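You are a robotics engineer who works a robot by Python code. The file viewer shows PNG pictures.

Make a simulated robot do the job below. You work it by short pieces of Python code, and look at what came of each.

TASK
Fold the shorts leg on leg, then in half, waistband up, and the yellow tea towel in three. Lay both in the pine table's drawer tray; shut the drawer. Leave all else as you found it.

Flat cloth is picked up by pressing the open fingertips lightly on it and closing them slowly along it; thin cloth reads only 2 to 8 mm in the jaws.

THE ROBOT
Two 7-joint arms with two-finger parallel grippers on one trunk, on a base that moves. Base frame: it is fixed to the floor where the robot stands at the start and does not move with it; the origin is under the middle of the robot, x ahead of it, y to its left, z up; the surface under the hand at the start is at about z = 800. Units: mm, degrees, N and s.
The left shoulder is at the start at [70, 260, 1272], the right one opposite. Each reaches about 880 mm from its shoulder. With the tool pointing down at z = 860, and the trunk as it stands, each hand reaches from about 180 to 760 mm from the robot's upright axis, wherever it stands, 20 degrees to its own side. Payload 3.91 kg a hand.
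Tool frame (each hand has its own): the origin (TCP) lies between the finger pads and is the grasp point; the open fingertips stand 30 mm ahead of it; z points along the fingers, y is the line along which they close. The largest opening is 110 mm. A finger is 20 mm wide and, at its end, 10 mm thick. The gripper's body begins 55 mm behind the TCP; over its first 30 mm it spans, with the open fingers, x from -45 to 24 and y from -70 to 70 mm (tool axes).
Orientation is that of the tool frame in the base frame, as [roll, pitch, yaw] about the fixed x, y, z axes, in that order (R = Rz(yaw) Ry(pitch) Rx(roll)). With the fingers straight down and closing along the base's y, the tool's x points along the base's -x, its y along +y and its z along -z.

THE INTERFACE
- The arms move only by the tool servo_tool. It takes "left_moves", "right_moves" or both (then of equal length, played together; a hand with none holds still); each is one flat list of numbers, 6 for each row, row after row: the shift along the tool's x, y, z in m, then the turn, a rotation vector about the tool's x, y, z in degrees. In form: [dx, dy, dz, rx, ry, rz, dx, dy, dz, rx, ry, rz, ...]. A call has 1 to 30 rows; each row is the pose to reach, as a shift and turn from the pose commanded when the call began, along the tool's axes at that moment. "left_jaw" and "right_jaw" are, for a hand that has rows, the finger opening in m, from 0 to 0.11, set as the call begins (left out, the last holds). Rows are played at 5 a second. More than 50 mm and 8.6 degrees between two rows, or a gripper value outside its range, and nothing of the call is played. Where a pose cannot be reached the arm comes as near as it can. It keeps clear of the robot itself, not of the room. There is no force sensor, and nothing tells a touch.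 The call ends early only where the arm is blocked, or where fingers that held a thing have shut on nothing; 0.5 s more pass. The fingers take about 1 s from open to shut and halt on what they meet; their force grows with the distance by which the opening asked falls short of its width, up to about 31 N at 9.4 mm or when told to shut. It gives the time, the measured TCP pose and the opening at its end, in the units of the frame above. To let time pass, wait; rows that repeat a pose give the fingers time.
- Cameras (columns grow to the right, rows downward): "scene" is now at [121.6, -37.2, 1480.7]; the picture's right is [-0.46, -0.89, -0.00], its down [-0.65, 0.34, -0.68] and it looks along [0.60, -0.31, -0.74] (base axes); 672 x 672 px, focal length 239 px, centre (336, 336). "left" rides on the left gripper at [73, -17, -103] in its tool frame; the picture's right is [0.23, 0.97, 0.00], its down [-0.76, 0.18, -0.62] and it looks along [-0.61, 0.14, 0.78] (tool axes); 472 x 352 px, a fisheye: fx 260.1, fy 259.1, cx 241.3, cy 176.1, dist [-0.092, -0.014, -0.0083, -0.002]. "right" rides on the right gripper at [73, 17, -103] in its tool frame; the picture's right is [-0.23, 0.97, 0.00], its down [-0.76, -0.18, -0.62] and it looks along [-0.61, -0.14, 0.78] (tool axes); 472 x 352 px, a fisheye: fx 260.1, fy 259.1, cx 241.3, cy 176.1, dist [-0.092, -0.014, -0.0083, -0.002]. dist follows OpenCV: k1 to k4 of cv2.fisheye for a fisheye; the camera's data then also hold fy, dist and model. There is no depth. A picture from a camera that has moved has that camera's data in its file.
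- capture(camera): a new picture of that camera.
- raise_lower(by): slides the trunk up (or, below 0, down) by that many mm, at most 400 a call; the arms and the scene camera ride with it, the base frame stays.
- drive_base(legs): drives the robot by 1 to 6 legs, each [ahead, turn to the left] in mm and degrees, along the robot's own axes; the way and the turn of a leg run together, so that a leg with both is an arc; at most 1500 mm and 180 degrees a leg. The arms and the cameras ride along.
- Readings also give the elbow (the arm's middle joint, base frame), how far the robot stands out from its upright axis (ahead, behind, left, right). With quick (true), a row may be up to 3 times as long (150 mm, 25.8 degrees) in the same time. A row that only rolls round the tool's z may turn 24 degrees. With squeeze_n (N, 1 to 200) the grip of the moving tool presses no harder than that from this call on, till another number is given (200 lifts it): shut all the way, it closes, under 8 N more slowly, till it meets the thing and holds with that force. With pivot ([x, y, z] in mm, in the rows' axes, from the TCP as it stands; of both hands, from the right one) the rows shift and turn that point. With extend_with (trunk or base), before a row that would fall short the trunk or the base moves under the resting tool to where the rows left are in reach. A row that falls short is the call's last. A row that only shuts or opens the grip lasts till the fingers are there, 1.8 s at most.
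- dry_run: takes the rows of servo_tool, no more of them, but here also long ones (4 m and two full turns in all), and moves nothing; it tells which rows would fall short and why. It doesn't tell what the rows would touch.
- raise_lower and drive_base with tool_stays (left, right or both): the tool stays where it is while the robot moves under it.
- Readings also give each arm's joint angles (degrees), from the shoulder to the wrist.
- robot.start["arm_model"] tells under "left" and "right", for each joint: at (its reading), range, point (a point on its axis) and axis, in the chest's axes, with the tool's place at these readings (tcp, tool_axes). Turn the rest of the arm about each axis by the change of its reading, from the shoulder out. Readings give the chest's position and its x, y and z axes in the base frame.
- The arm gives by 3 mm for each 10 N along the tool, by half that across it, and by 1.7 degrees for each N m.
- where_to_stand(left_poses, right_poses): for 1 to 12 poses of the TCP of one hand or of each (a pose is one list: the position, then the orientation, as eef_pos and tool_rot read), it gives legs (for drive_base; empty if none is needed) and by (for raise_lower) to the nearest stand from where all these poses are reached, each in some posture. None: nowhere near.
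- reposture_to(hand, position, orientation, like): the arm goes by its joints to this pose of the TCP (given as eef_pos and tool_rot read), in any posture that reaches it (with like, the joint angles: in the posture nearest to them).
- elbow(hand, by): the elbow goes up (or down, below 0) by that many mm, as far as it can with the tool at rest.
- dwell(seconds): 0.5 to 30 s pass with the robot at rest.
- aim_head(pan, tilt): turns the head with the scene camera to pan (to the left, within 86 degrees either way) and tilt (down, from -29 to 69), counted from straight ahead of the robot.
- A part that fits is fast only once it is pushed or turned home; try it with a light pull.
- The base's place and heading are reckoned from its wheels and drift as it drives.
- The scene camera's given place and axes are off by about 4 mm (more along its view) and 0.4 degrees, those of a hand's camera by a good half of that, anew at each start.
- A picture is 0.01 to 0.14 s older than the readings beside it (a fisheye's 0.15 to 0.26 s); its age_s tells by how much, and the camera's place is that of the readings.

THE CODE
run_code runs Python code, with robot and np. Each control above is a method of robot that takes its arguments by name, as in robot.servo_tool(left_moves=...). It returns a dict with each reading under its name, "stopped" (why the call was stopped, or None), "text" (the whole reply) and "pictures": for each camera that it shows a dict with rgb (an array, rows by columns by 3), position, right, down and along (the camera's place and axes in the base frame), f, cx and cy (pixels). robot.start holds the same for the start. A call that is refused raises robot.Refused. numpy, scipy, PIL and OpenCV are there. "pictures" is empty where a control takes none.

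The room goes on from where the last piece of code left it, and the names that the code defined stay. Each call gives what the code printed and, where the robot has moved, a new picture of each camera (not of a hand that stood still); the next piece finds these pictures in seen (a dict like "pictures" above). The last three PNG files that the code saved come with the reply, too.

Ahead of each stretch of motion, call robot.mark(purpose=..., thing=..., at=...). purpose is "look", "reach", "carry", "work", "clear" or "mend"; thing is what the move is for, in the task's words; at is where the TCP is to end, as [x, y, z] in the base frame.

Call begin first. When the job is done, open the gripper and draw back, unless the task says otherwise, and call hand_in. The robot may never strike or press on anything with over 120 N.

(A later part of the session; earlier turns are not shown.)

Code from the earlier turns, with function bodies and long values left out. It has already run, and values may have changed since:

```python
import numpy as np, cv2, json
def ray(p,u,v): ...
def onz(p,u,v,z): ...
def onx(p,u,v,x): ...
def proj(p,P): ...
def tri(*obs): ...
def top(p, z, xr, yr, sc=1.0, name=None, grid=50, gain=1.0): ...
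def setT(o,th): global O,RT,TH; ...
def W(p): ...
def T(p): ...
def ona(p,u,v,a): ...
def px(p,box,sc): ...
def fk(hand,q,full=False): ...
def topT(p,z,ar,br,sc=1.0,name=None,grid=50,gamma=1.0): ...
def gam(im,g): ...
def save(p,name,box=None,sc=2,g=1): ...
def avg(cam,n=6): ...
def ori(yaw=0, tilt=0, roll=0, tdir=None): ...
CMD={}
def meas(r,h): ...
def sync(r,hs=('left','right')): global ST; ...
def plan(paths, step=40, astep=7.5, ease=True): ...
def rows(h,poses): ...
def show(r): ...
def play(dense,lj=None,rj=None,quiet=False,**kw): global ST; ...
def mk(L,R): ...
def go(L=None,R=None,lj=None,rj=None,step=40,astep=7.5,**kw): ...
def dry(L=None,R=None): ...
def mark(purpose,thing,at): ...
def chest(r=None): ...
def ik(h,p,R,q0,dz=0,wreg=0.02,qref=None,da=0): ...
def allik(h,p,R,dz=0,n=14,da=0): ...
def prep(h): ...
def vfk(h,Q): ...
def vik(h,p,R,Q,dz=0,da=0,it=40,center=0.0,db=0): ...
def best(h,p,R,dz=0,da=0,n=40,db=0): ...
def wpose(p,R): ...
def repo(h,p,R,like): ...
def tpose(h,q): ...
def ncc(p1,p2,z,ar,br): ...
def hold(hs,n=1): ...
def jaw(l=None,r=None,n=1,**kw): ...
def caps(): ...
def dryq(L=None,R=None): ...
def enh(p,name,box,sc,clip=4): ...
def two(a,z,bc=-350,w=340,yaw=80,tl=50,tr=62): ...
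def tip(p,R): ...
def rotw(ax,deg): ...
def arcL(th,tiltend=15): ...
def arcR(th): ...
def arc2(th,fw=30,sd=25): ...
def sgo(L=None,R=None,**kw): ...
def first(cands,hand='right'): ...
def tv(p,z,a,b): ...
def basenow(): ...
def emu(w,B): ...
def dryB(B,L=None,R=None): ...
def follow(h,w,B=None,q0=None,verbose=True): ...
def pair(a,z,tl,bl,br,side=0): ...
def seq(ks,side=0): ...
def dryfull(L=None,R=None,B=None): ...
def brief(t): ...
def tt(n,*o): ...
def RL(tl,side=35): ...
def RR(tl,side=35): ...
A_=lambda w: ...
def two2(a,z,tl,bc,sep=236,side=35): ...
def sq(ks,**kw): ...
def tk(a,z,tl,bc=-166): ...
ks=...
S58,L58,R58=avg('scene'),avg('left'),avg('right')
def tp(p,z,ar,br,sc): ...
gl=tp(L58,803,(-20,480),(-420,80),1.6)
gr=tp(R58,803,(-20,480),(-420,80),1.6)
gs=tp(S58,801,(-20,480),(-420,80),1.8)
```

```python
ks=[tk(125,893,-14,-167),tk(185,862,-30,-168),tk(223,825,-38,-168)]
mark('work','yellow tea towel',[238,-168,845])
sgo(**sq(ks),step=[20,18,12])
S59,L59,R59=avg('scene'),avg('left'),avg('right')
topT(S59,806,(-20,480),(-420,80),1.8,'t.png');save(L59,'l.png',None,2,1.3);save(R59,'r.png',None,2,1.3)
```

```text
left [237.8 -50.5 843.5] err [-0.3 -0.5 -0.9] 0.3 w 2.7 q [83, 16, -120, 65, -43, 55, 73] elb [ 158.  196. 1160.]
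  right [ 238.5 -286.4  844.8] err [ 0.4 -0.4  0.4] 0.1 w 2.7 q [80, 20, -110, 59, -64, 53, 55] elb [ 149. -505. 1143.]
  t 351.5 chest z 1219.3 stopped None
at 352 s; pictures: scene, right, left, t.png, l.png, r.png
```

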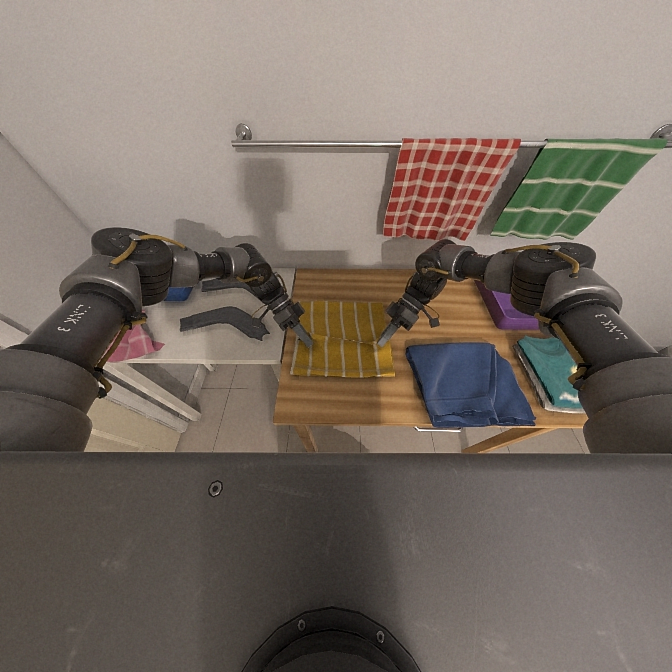

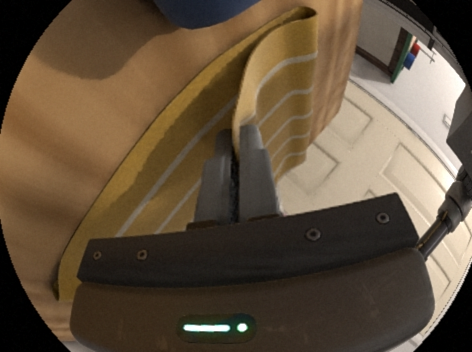

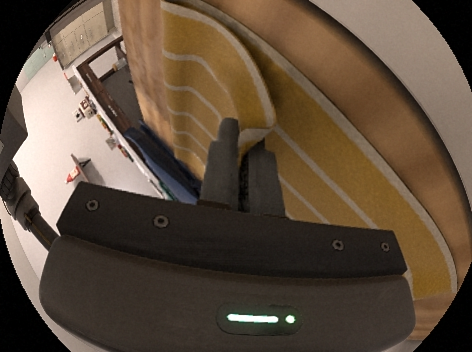

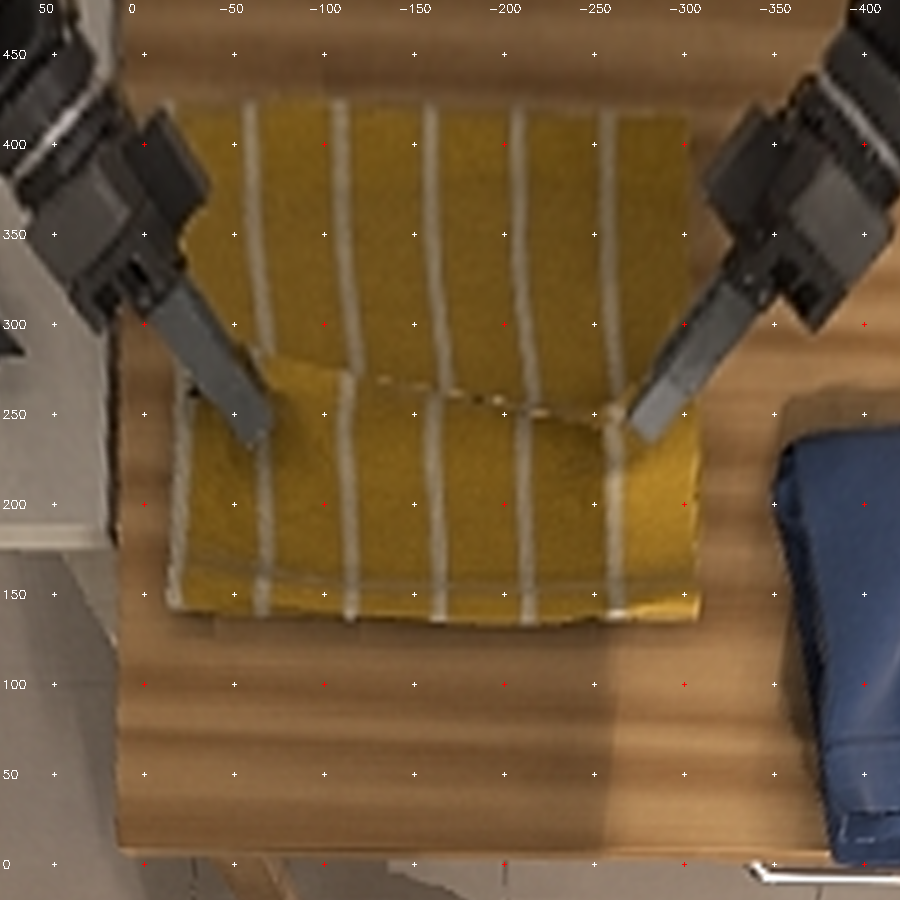

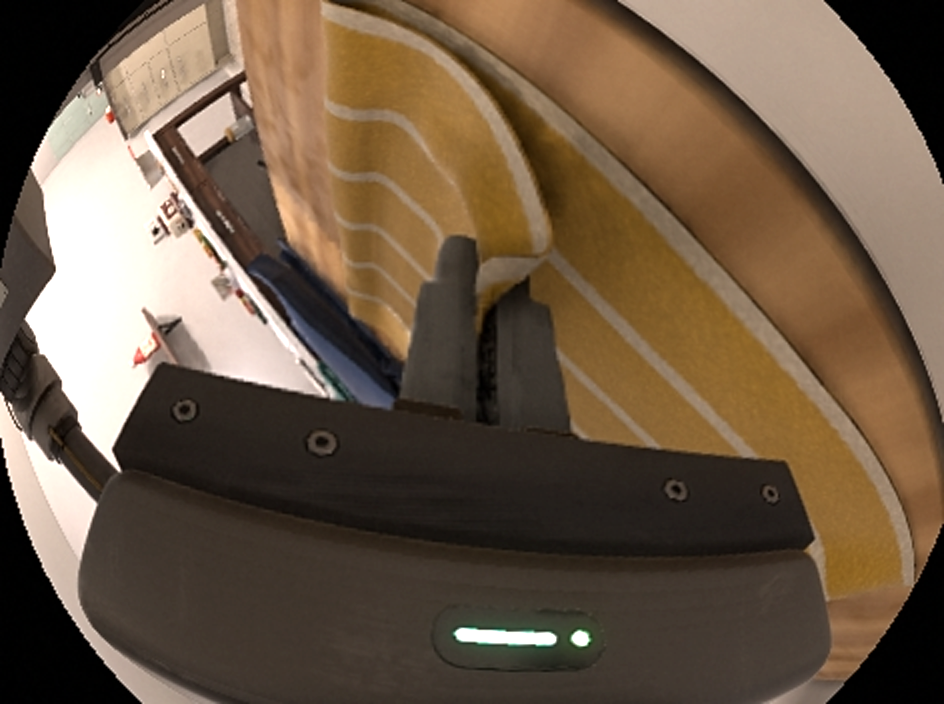

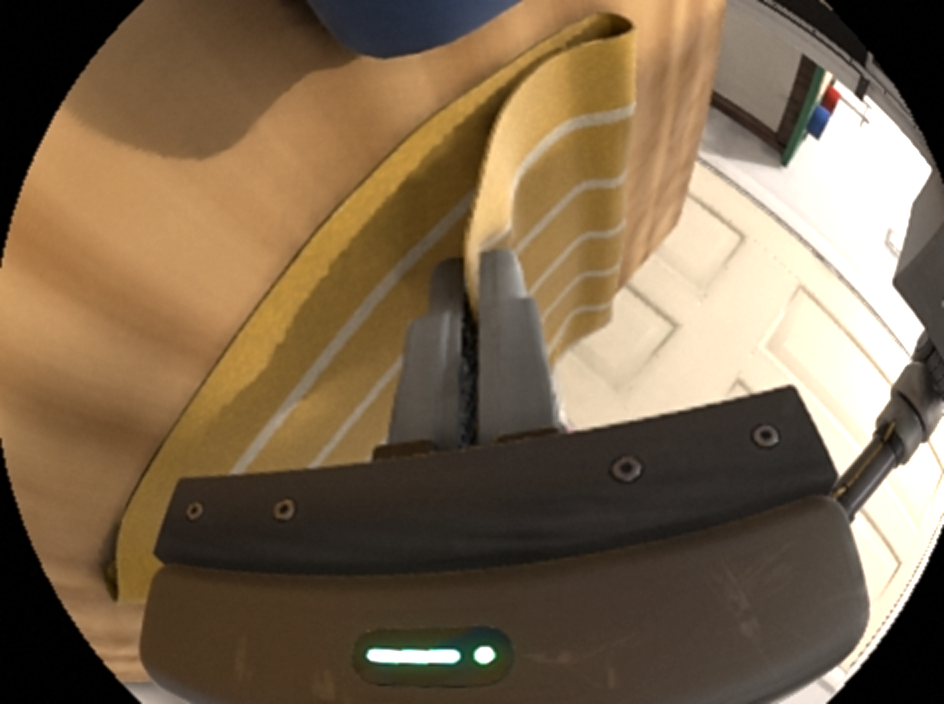

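```python
R59=avg('right',12);L59=avg('left',12)
save(R59,'r.png',(35,235,115,315),11,1.4);save(L59,'l.png',(395,235,472,315),11,1.4)
for uv in[(118,600),(108,570),(120,525),(635,25),(600,14)]:
    print(uv,[T(onz(R59,uv[0]/2,uv[1]/2,z)).round() for z in(802,815)])
for uv in[(912,585),(322,5)]:
    print(uv,[T(onz(L59,uv[0]/2,uv[1]/2,z)).round() for z in(802,815)])
```

```text
(118, 600) [array([ 431., -273.,  802.]), array([ 405., -293.,  815.])]
(108, 570) [array([ 402., -290.,  802.]), array([ 380., -307.,  815.])]
(120, 525) [array([ 370., -296.,  802.]), array([ 352., -313.,  815.])]
(635, 25) [array([ 111., -284.,  802.]), array([ 132., -302.,  815.])]
(600, 14) [array([ 134., -301.,  802.]), array([ 152., -317.,  815.])]
(912, 585) [array([421., -11., 802.]), array([396.,   1., 815.])]
(322, 5) [array([108., -41., 802.]), array([129., -25., 815.])]
at 352 s; pictures: r.png, l.png
```

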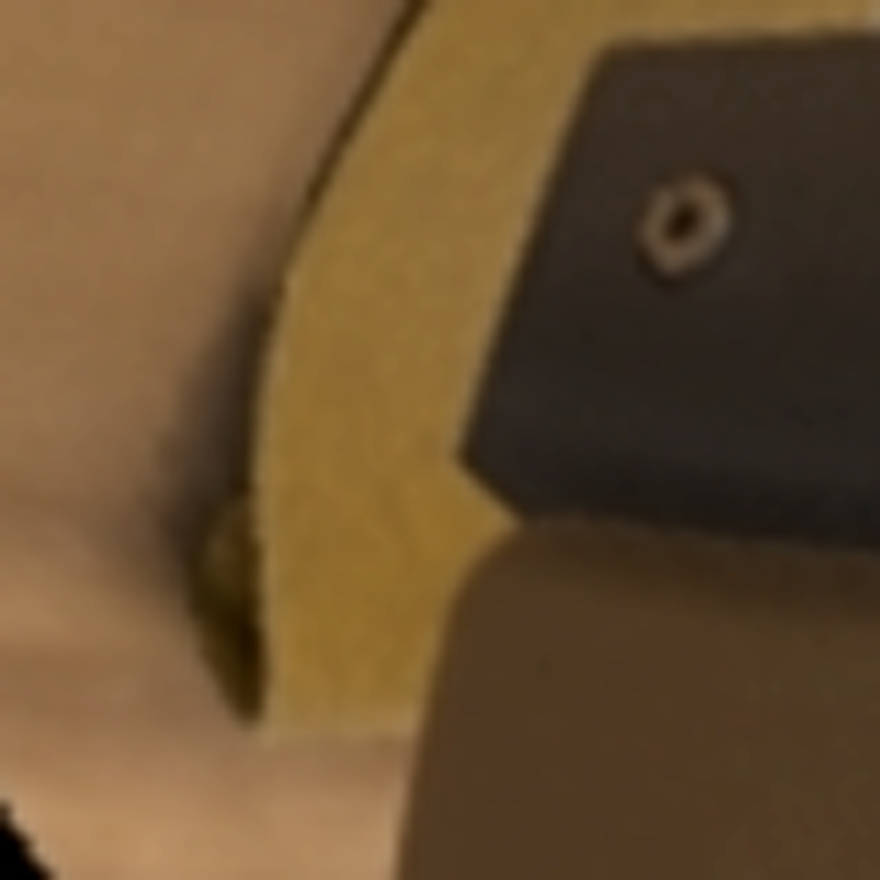

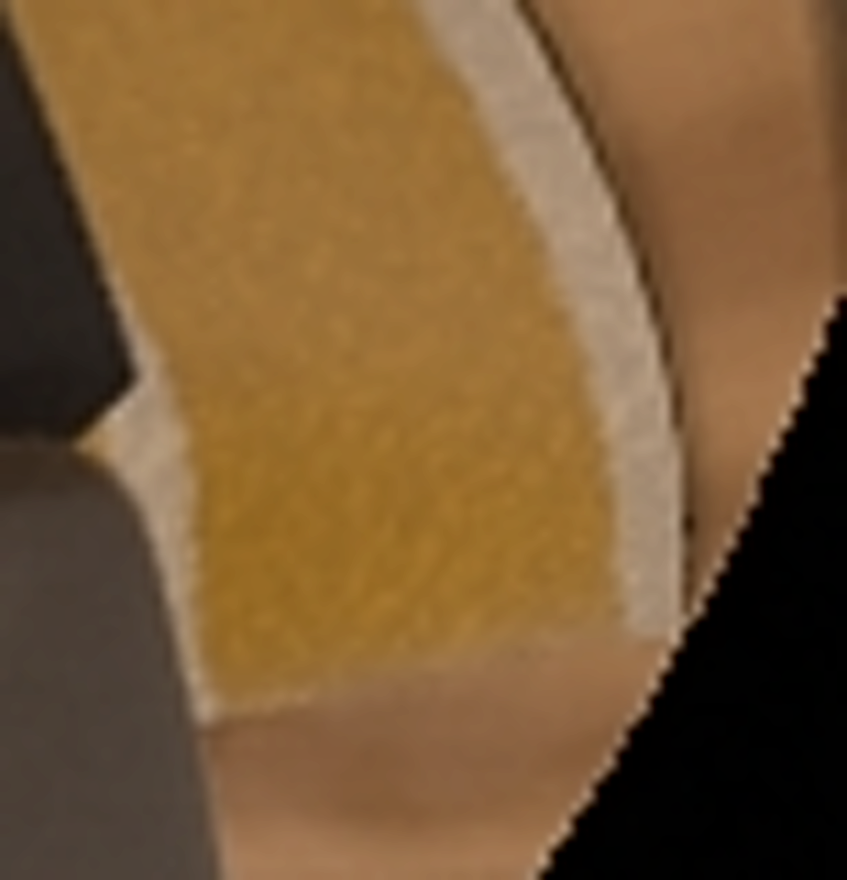

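```python
pl,Rl=CMD['left'];pr,Rr=CMD['right']
sgo(L=[(pl+[2,1,0],Rl)],R=[(pr+[20,0,0],Rr)],step=8,quiet=True)
mark('clear','yellow tea towel',[300,-168,880])
jaw(l=24,r=24,quiet=True)
pl,Rl=CMD['left'];pr,Rr=CMD['right']
sgo(L=[(pl+[32,18,10],Rl),(pl+[70,22,45],RL(-25,30))],R=[(pr+[28,-18,10],Rr),(pr+[55,-20,45],RR(-25,30))],step=[12,20])
S60,L60,R60=avg('scene'),avg('left'),avg('right')
topT(S60,806,(-20,480),(-420,80),1.8,'t.png');save(L60,'l.png',None,2,1.3);save(R60,'r.png',None,2,1.3)
```

```text
left [311.2 -27.5 888.7] err [ 1.  -0.5 -0.7] 0.1 w 23.6 q [92, 12, -126, 58, -44, 56, 67] elb [ 166.  174. 1211.]
  right [ 314.9 -306.4  889.9] err [ 1.7 -0.4  0.5] 0.3 w 23.6 q [89, 15, -120, 49, -62, 57, 48] elb [ 165. -472. 1195.]
  t 355.9 chest z 1219.3 stopped None
at 356 s; pictures: scene, right, left, t.png, l.png, r.png
```

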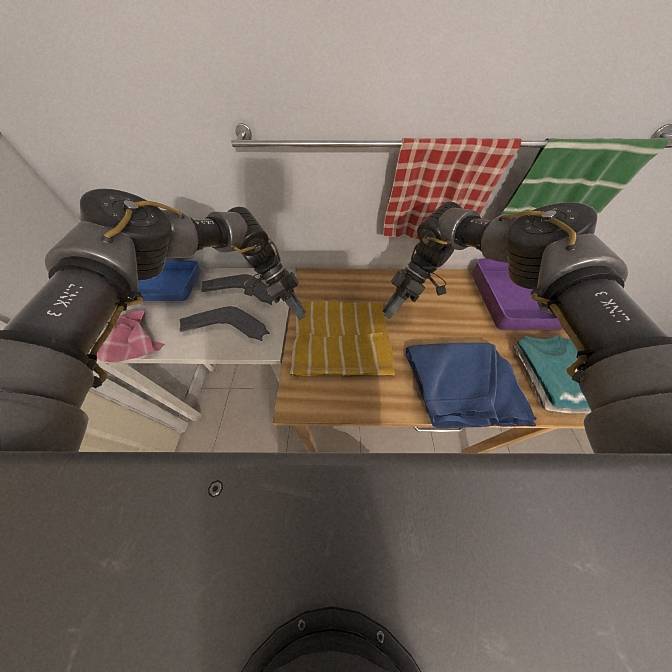

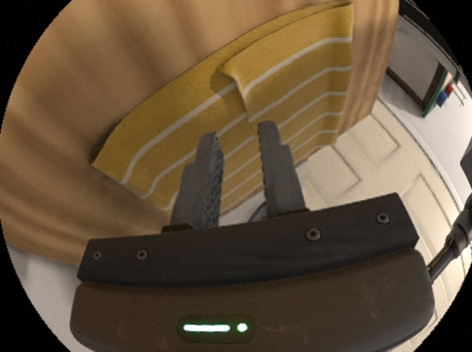

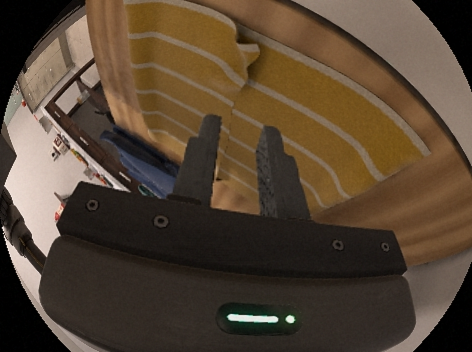

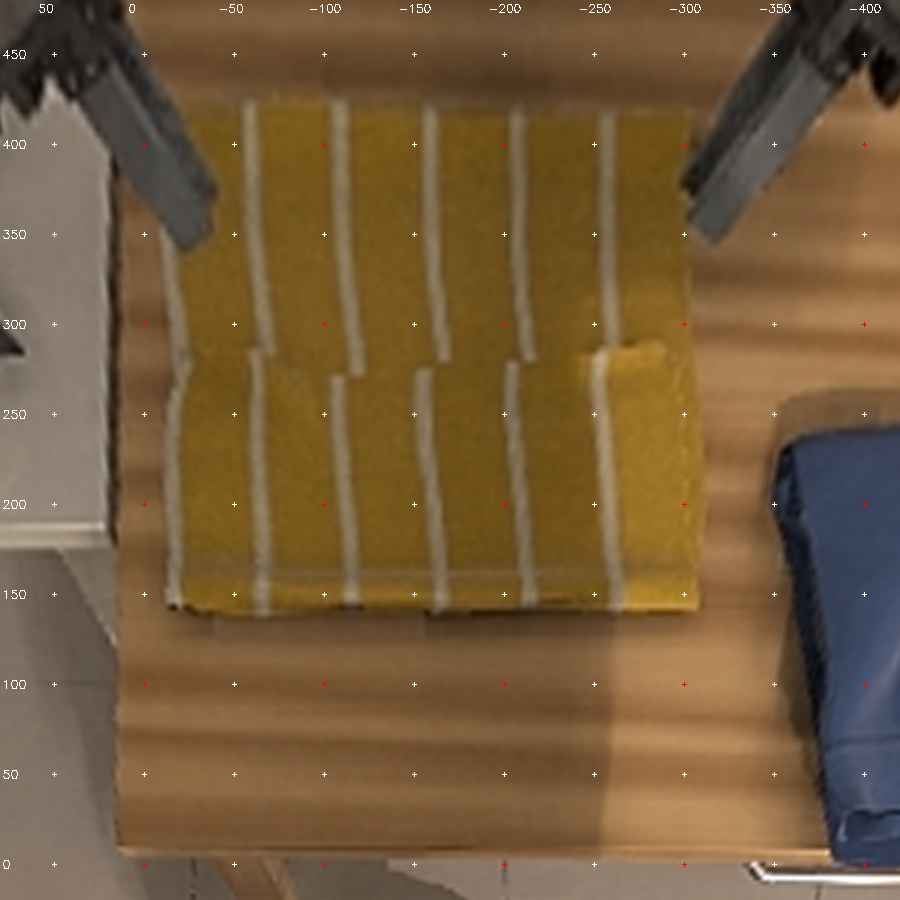

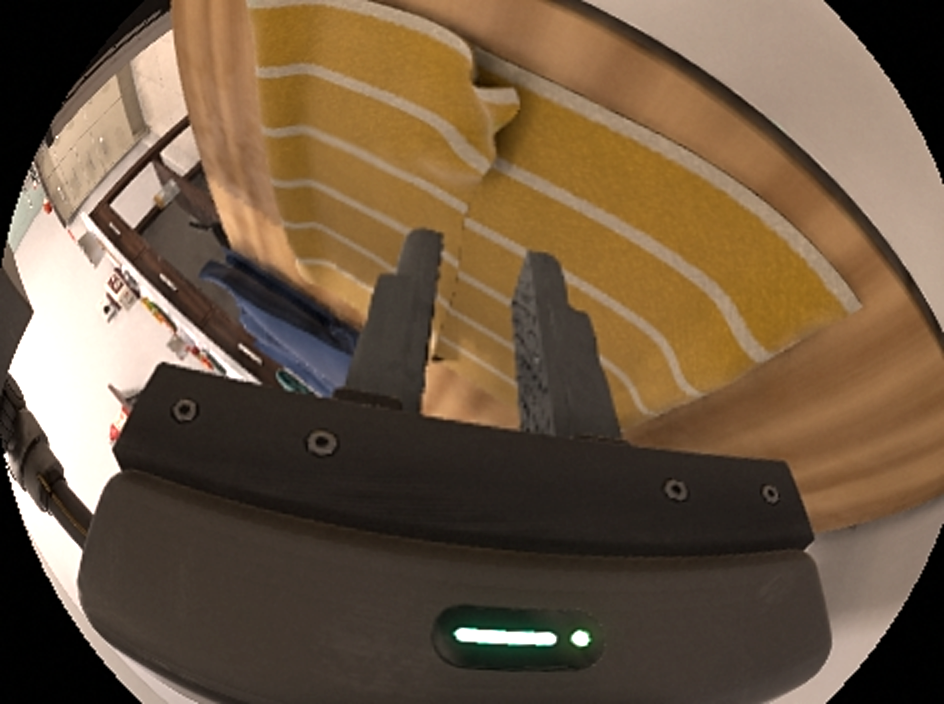

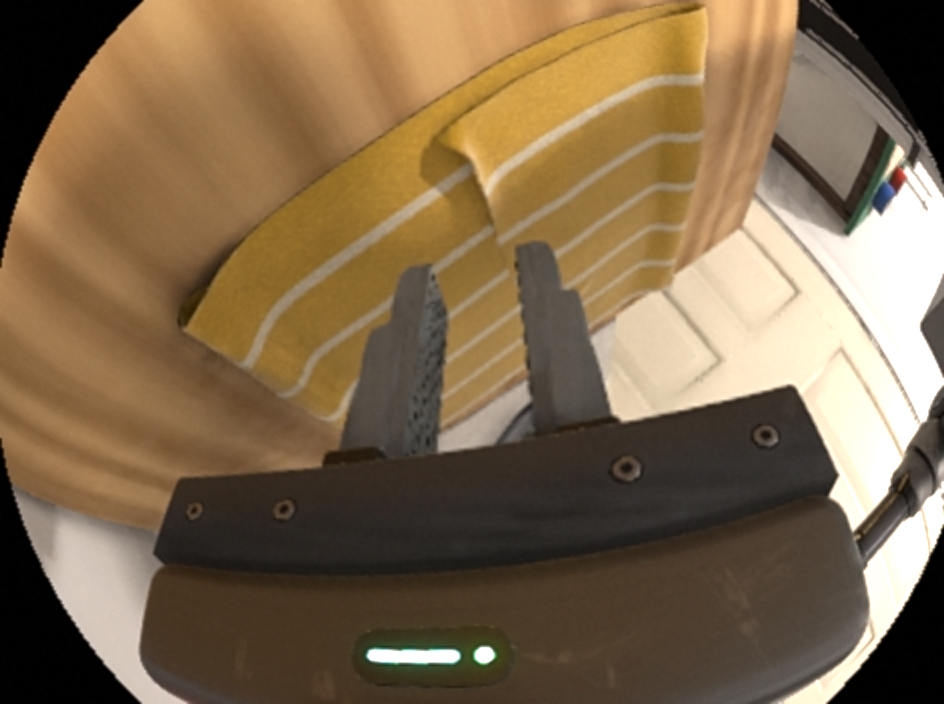

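```python
save(L60,'l.png',(200,0,300,100),8,1.3)
topT(L60,808,(100,460),(-320,30),2.4,'tl.png',50,1.3);topT(R60,808,(100,460),(-320,30),2.4,'tr.png',50,1.3)
fl=px(L60,(0,0),2);fr=px(R60,(0,0),2)
tt('far right',fr(186,331),px(R59,(0,0),2)(118,600),px(R58,(0,20),5)(60,522),px(L58,(280,0),5)(515,862))
tt('far left',fl(861,308),px(L59,(0,0),2)(912,585))
tt('s2',fl(762,360),px(R58,(0,20),5)(462,745),px(L58,(280,0),5)(925,645))
tt('s6',fr(247,368),px(R58,(0,20),5)(127,570),px(L58,(280,0),5)(585,830))
```

```text
far right [ 398.9 -297.1  815.9] [5.9, 1.6, 2.2, 6.7]
far left [425.4 -12.8 799.2] [0.9, 0.9]
s2 [403.1 -57.  814. ] [6.0, 4.2, 4.1]
s6 [ 400.1 -253.5  814.9] [5.2, 2.4, 5.5]
at 356 s; pictures: l.png, tl.png, tr.png
```

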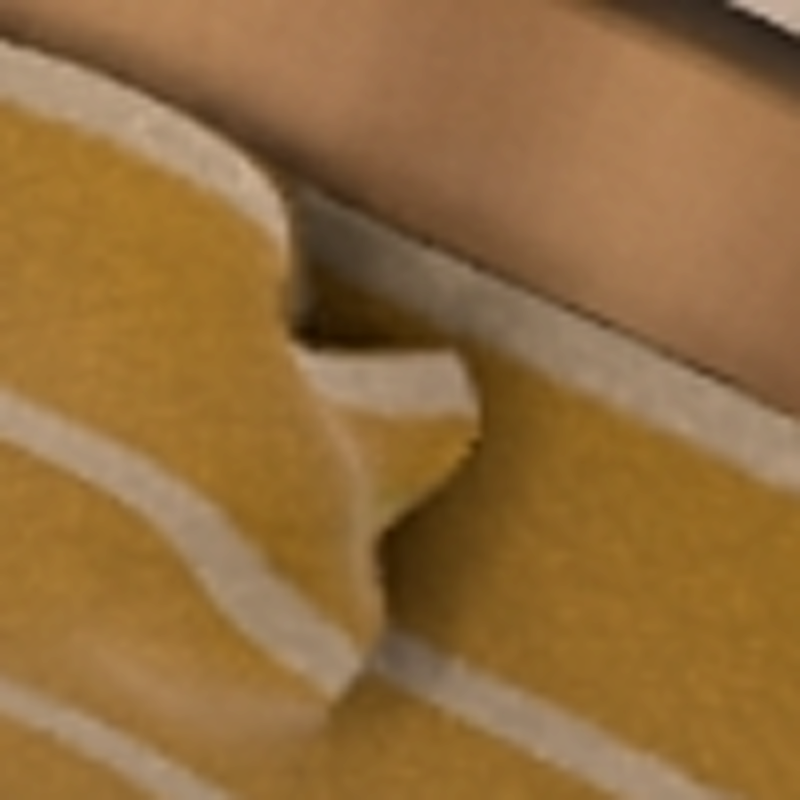

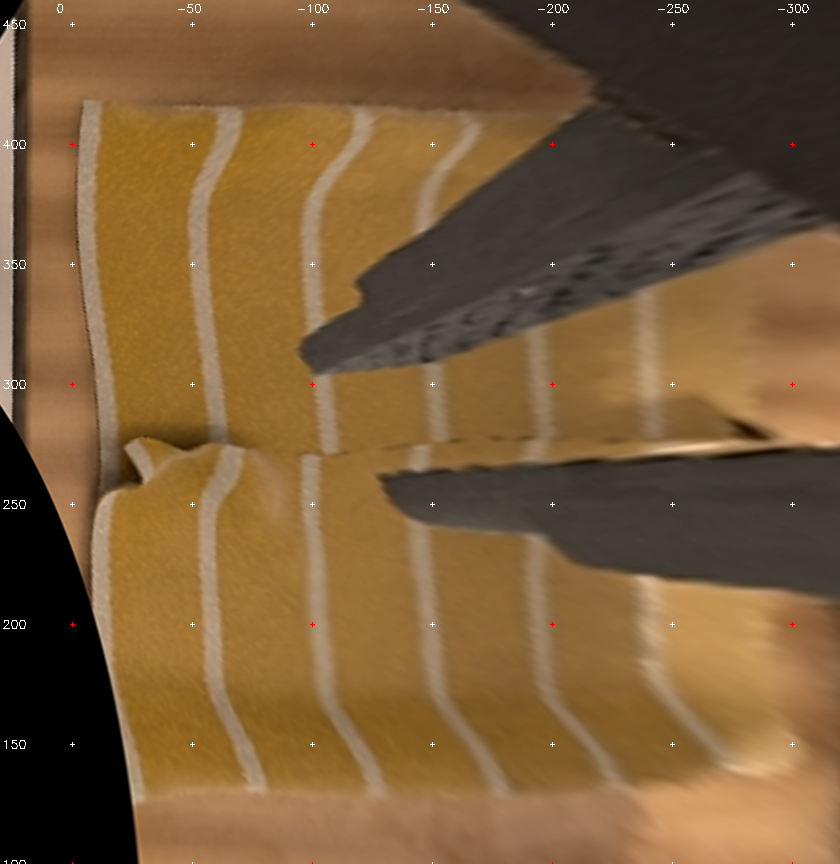

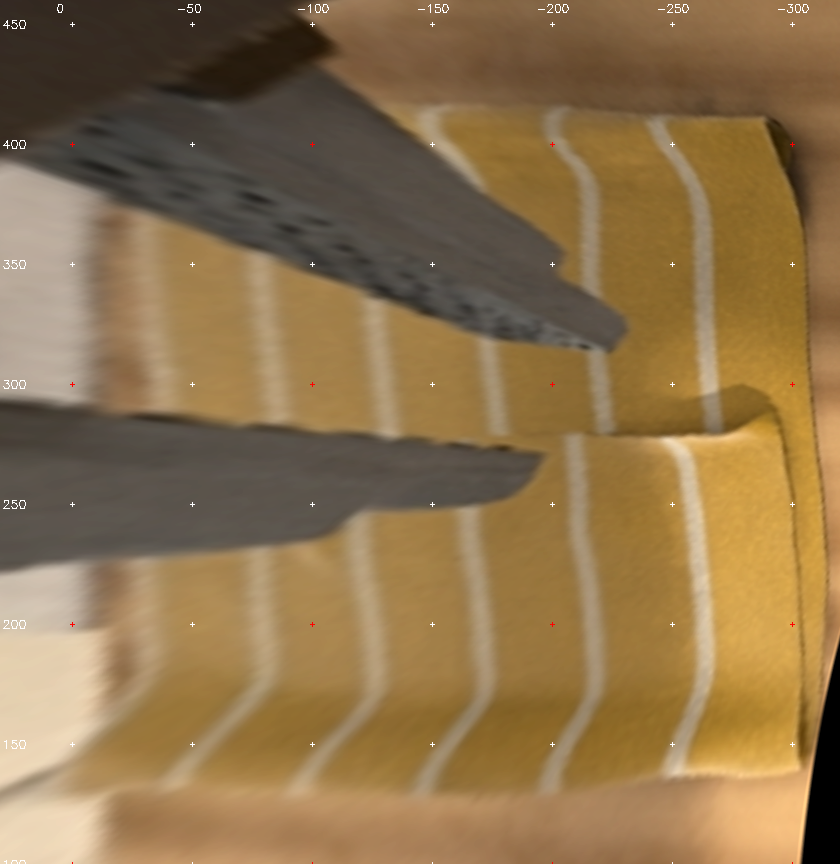

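```python
sd=14
def pl_(a,b,z,tl=0,s=sd): return tip([a,b,z],RL(tl,s))
def pr_(a,b,z,tl=0,s=sd): return tip([a,b,z],RR(tl,s))
print(dryq(L=[pl_(402,-36,835),pl_(402,-36,802),pl_(380,-36,840),pl_(290,-36,900,15),pl_(190,-36,825,42)],R=[pr_(397,-272,835),pr_(397,-272,802),pr_(375,-272,840),pr_(290,-272,900,15),pr_(190,-272,825,42)]))
mark('reach','yellow tea towel',[400,-154,832])
sgo(L=[pl_(370,-38,858,-10,20),pl_(402,-36,832)],R=[pr_(368,-278,858,-10,20),pr_(397,-272,832)],lj=44,rj=44,step=[25,15])
S61,L61,R61=avg('scene'),avg('left'),avg('right')
save(L61,'l.png',(100,0,400,240),3,1.3);save(R61,'r.png',(100,0,400,240),3,1.3)
```

```text
every row is in reach
  left [402.9 -28.6 859.7] err [ 0.9  0.1 -1.4] 0.2 w 43.3 q [90, 2, -132, 44, -45, 37, 58] elb [ 170.  104. 1201.]
  right [ 398.6 -279.2  860.6] err [ 1.6  0.  -0.5] 0.2 w 43.7 q [89, 5, -123, 43, -54, 32, 49] elb [ 171. -412. 1194.]
  t 357.6 chest z 1220.2 stopped None
at 358 s; pictures: scene, right, left, l.png, r.png
```

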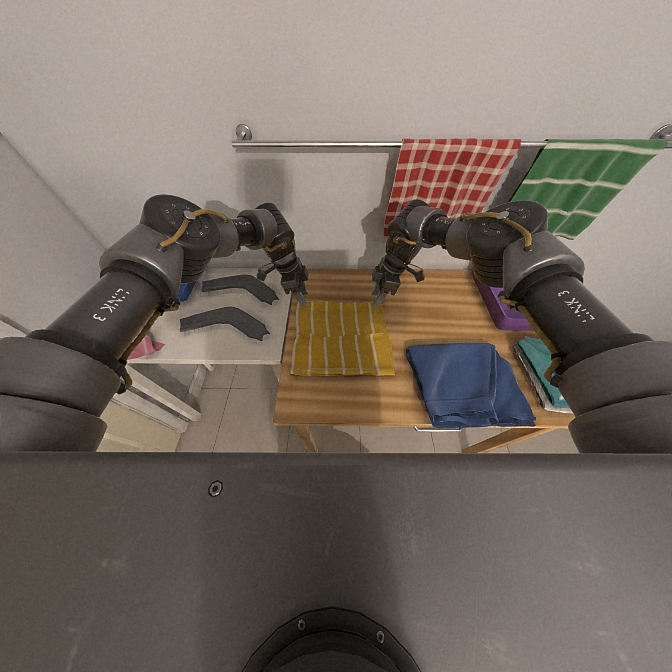

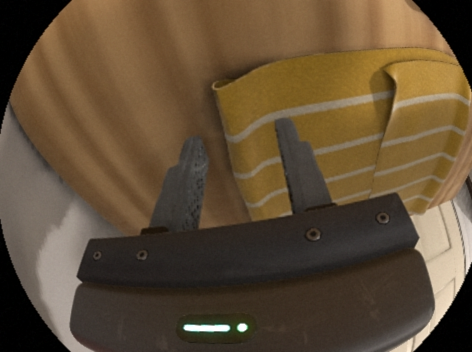

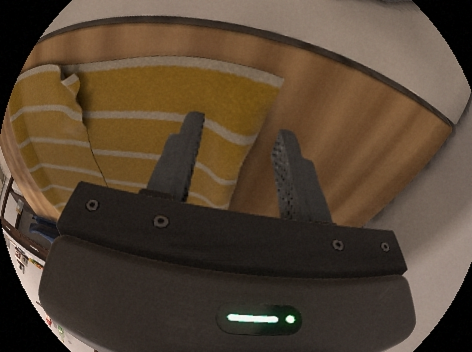

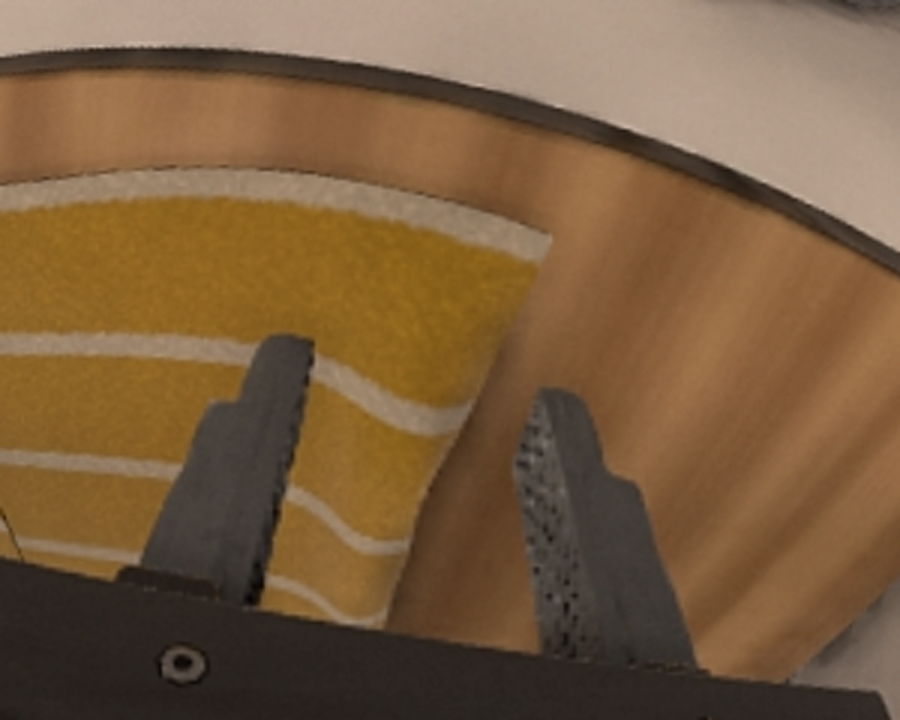

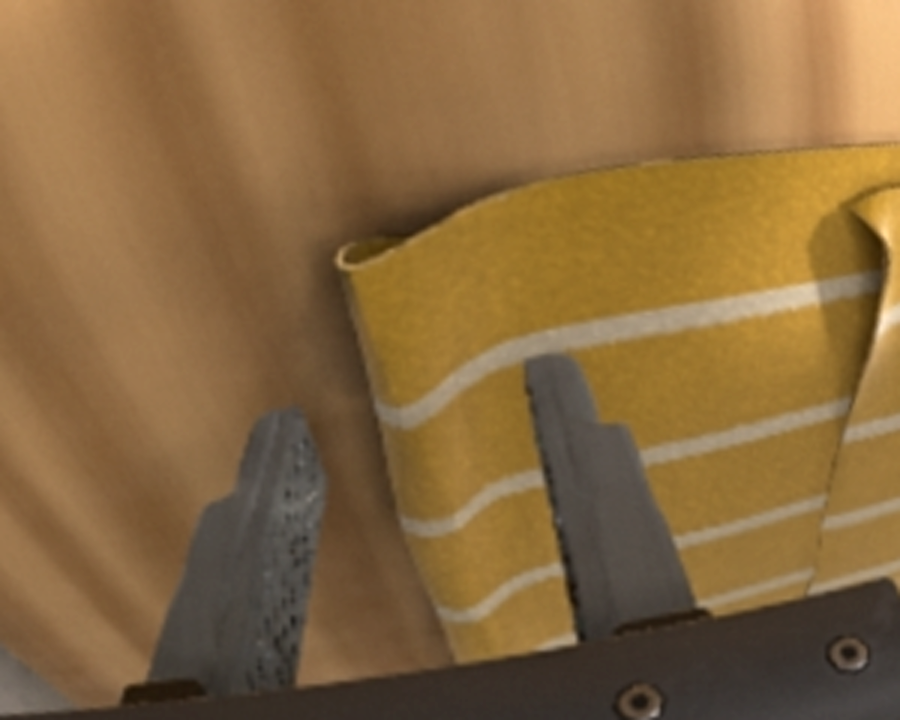

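```python
fl=px(L61,(100,0),3);fr=px(R61,(100,0),3)
for n,o in [('L corner',fl(552,238)),('L mid',fl(510,335)),('L s2',fl(470,415)),('L ramp',fl(310,365)),('R apex',fr(337,260)),('R apex2',fr(355,340)),('R s6',fr(375,408)),('R tuck end',fr(405,240)),('R ramp',fr(520,352))]:
    print(n,[T(onz(*o,z)).round() for z in(803,810,816)])
tt('lc',fl(552,238),px(L60,(0,0),2)(861,308),px(L59,(0,0),2)(912,585))
```

```text
L corner [array([423.,  -7., 803.]), array([421.,  -3., 810.]), array([419.,   0., 816.])]
L mid [array([422., -34., 803.]), array([420., -29., 810.]), array([419., -25., 816.])]
L s2 [array([420., -61., 803.]), array([418., -55., 810.]), array([417., -49., 816.])]
L ramp [array([379., -55., 803.]), array([380., -49., 810.]), array([380., -44., 816.])]
R apex [array([ 412., -292.,  803.]), array([ 411., -296.,  810.]), array([ 410., -300.,  816.])]
R apex2 [array([ 415., -270.,  803.]), array([ 413., -275.,  810.]), array([ 412., -280.,  816.])]
R s6 [array([ 416., -248.,  803.]), array([ 414., -254.,  810.]), array([ 413., -260.,  816.])]
R tuck end [array([ 397., -293.,  803.]), array([ 397., -297.,  810.]), array([ 396., -301.,  816.])]
R ramp [array([ 379., -256.,  803.]), array([ 379., -262.,  810.]), array([ 379., -267.,  816.])]
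lc [423.7 -10.6 800.2] [2.3, 0.7, 2.1]
at 358 s; pictures: none, as the robot has not moved
```

```python
sgo(L=[pl_(404.5,-36,812),pl_(404.5,-36,804)],R=[pr_(396,-272,812),pr_(396,-272,803.3)],step=[12,5])
d={'left':[pl_(404.5-x,-36,804) for x in(4,8,11,13,13,13)],'right':[pr_(396-x,-272,803.3) for x in(4,8,11,13,13,13)]}
play(d,0,0,squeeze_n=7)
jaw(l=0,r=0,squeeze_n=200)
S62,L62,R62=avg('scene'),avg('left'),avg('right')
save(L62,'l.png',(100,0,400,240),3,1.3);save(R62,'r.png',(100,0,400,240),3,1.3);topT(S62,806,(80,480),(-380,50),1.8,'t.png');
```

```text
left [404.7 -29.4 832.9] err [ 0.2 -0.6 -0.2] 0.1 w 43.3 q [86, -1, -132, 36, -45, 39, 54] elb [ 166.   89. 1172.]
  right [ 396.8 -279.4  832.8] err [ 0.8 -0.1  0.4] 0.3 w 43.3 q [85, 4, -124, 40, -52, 32, 48] elb [ 168. -403. 1173.]
  t 359.5 chest z 1220.9 stopped None
  left [391.5 -28.8 833. ] err [-0.  -0.1 -0.1] 0.1 w 6.1 q [87, 3, -128, 44, -47, 33, 55] elb [ 168.  109. 1182.]
  right [ 383.7 -279.7  832.8] err [ 0.7 -0.4  0.4] 0.1 w 12.9 q [86, 7, -120, 47, -53, 27, 50] elb [ 169. -425. 1179.]
  t 362.1 chest z 1220.9 stopped None
  left [391.6 -28.9 833. ] err [ 0.1 -0.1 -0.1] 0.1 w 2.7 q [87, 3, -128, 44, -46, 33, 55] elb [ 169.  110. 1182.]
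  right [ 383.8 -279.6  832.9] err [ 0.8 -0.3  0.5] 0.2 w 11.4 q [86, 7, -120, 48, -53, 27, 50] elb [ 169. -425. 1179.]
  t 363.5 chest z 1220.9 stopped None
at 364 s; pictures: scene, right, left, l.png, r.png, t.png
```

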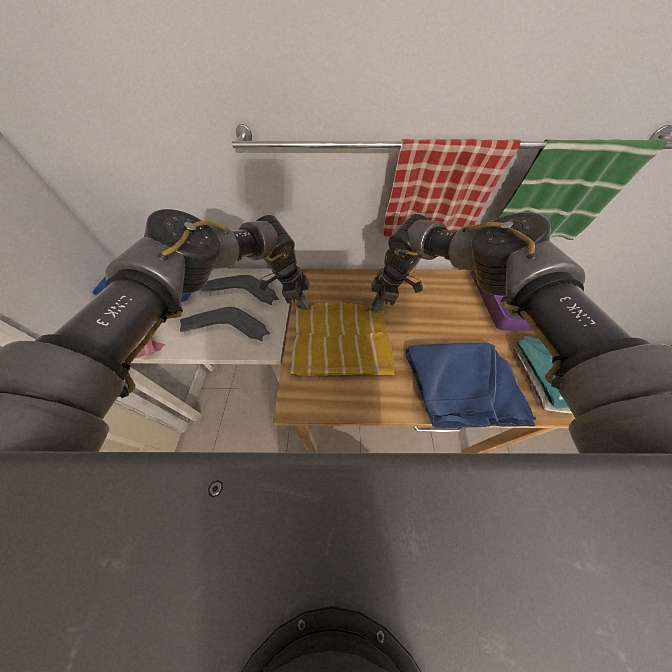

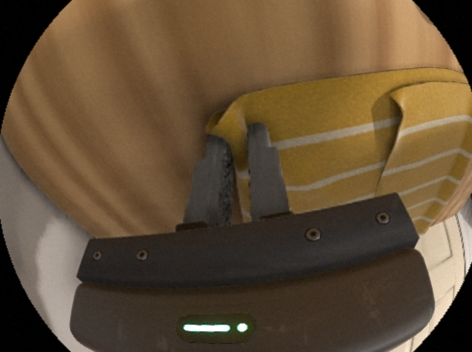

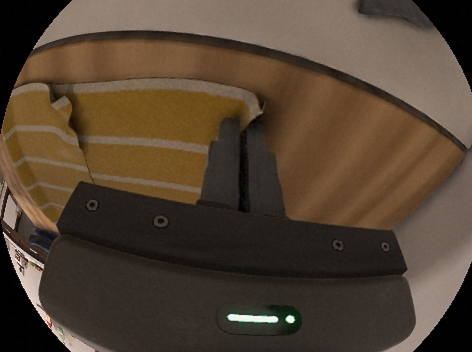

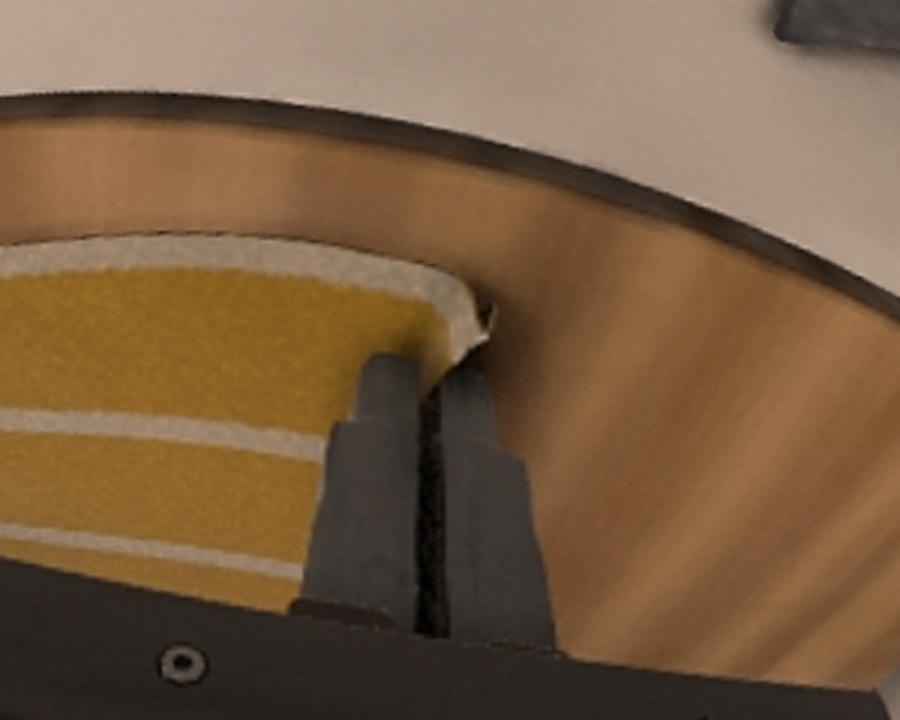

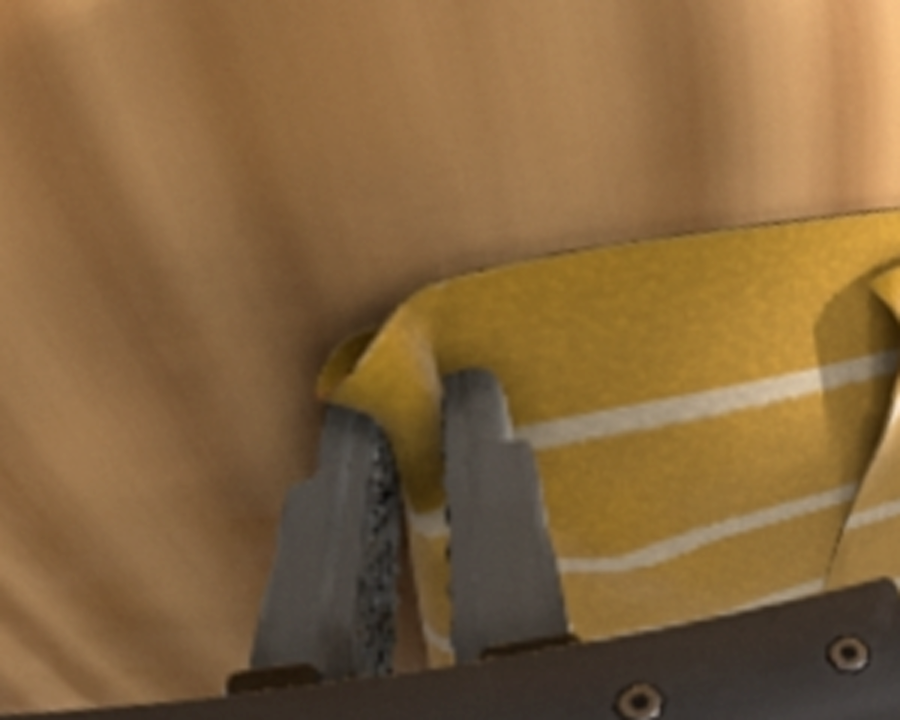

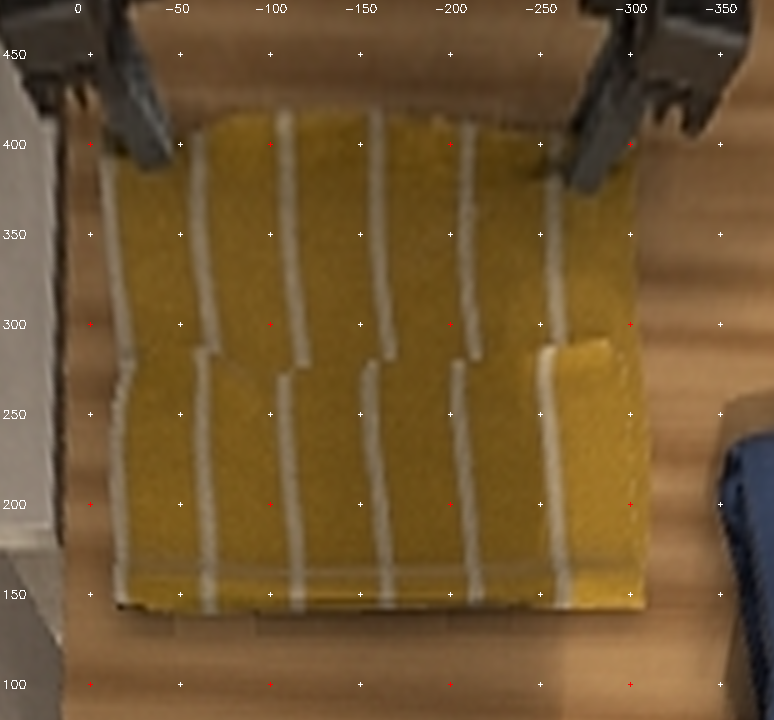

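```python
mark('work','yellow tea towel',[165,-154,848])
sgo(L=[pl_(386,-36,830,0),pl_(350,-36,870,6),pl_(300,-37,888,15)],R=[pr_(377,-272,830,0),pr_(343,-272,866,6),pr_(298,-273,882,15)],step=[10,16,18])
S63,L63,R63=avg('scene'),avg('left'),avg('right')
save(L63,'l.png',None,2,1.3);save(R63,'r.png',None,2,1.3);topT(S63,806,(80,480),(-380,50),1.8,'t.png');
```

```text
left [292.7 -30.1 915.8] err [ 0.2 -0.4 -0.3] 0.3 w 2.7 q [99, 22, -117, 100, -48, -6, 75] elb [ 150.  233. 1262.]
  right [ 291.7 -280.4  909.4] err [ 1.2 -0.1 -0.7] 0.3 w 11.4 q [96, 27, -112, 101, -52, -8, 71] elb [ 143. -548. 1240.]
  t 366.2 chest z 1217.6 stopped None
at 367 s; pictures: scene, right, left, l.png, r.png, t.png
```

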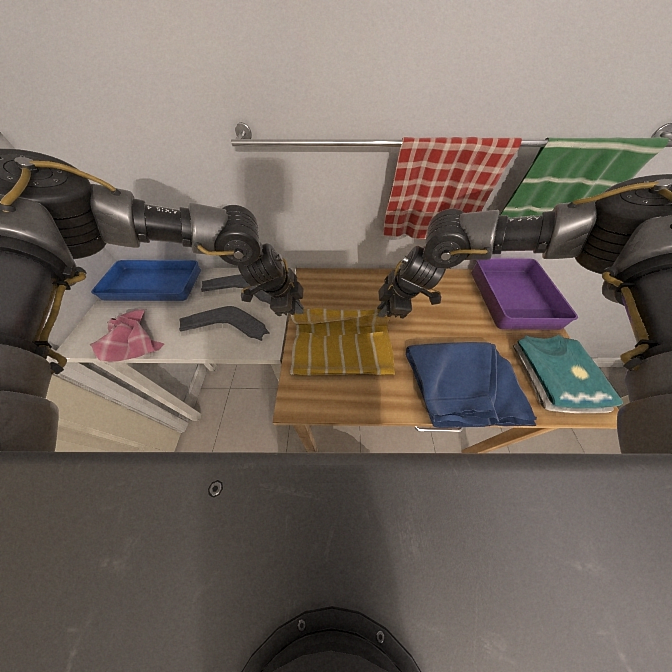

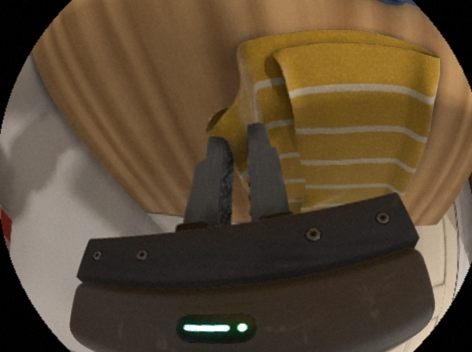

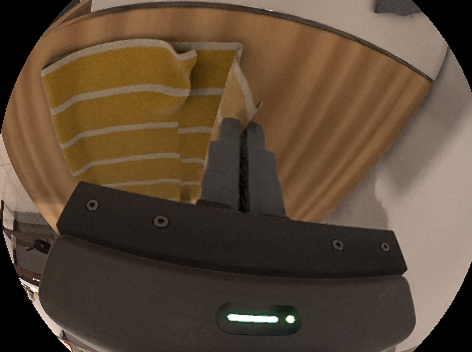

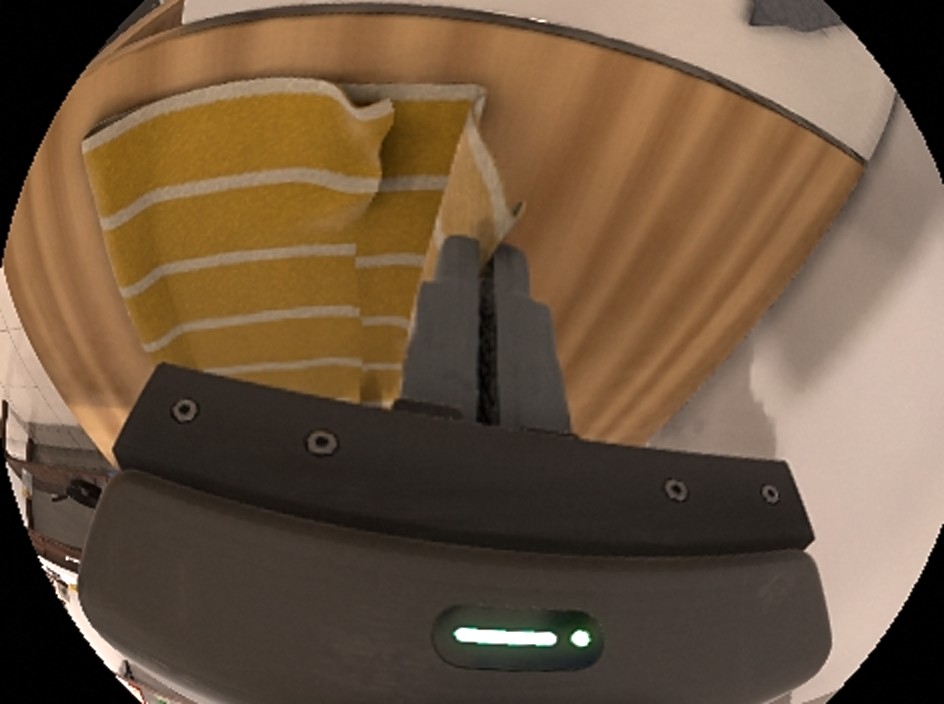

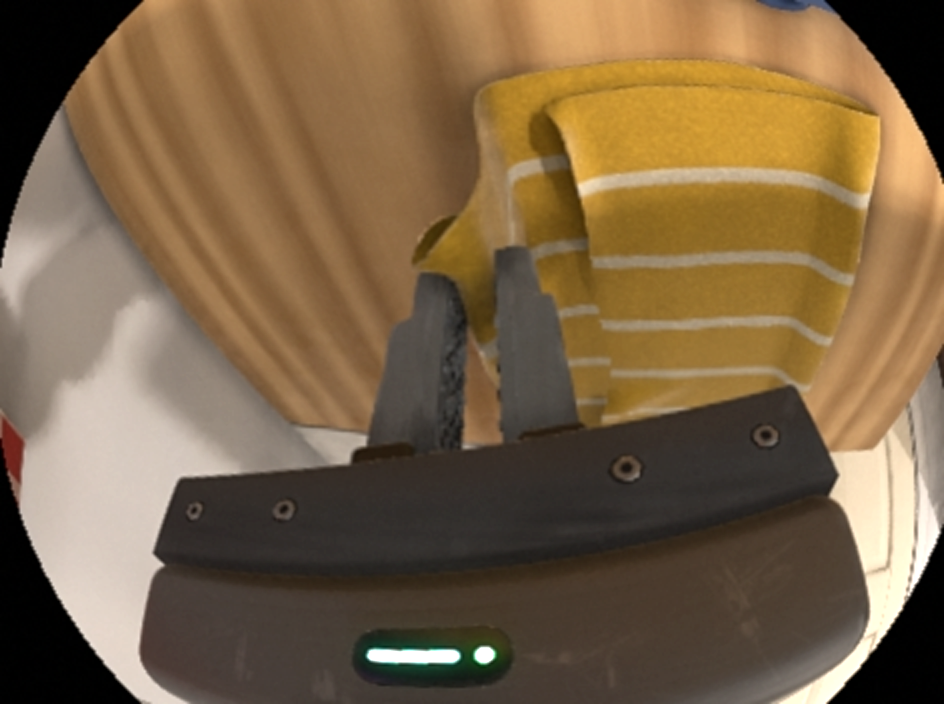

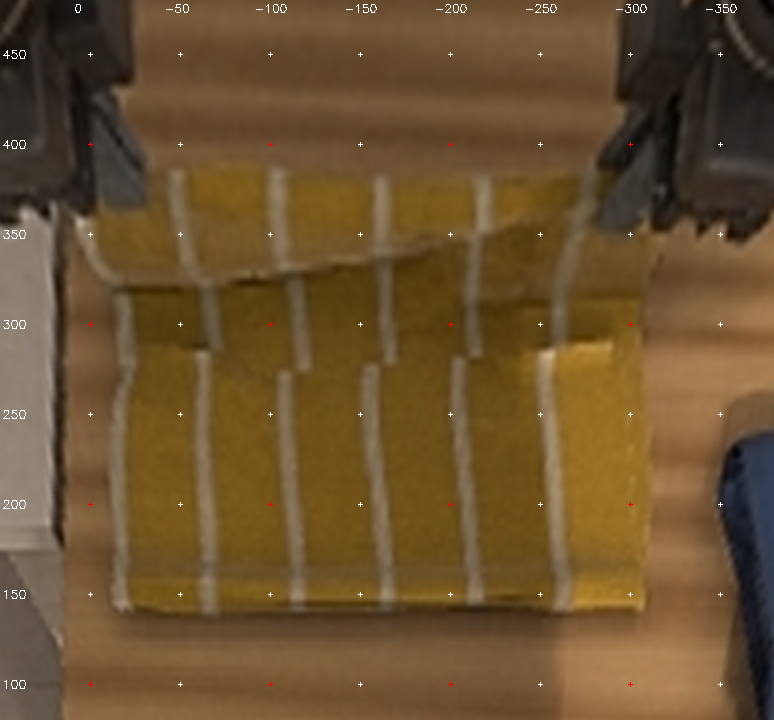

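```python
sgo(L=[pl_(245,-39,870,30),pl_(208,-40,845,42),pl_(192,-40,830,46)],R=[pr_(248,-275,866,30),pr_(214,-276,843,42),pr_(199,-276,831,46)],step=[18,14,10])
S64,L64,R64=avg('scene'),avg('left'),avg('right')
save(L64,'l.png',None,2,1.3);save(R64,'r.png',None,2,1.3);topT(S64,810,(50,400),(-380,50),2.2,'t.png',50,1.2);
```

```text
left [171.1 -32.7 849.8] err [ 0.   0.  -0.4] 0.3 w 2.7 q [81, 20, -124, 128, -48, -76, 84] elb [ 149.  223. 1147.]
  right [ 179.3 -283.   852.1] err [1.3 0.3 0.9] 0.3 w 3.0 q [72, 37, -120, 129, -4, -72, 28] elb [  89. -610. 1106.]
  t 370.0 chest z 1218.9 stopped None
at 370 s; pictures: scene, right, left, l.png, r.png, t.png
```

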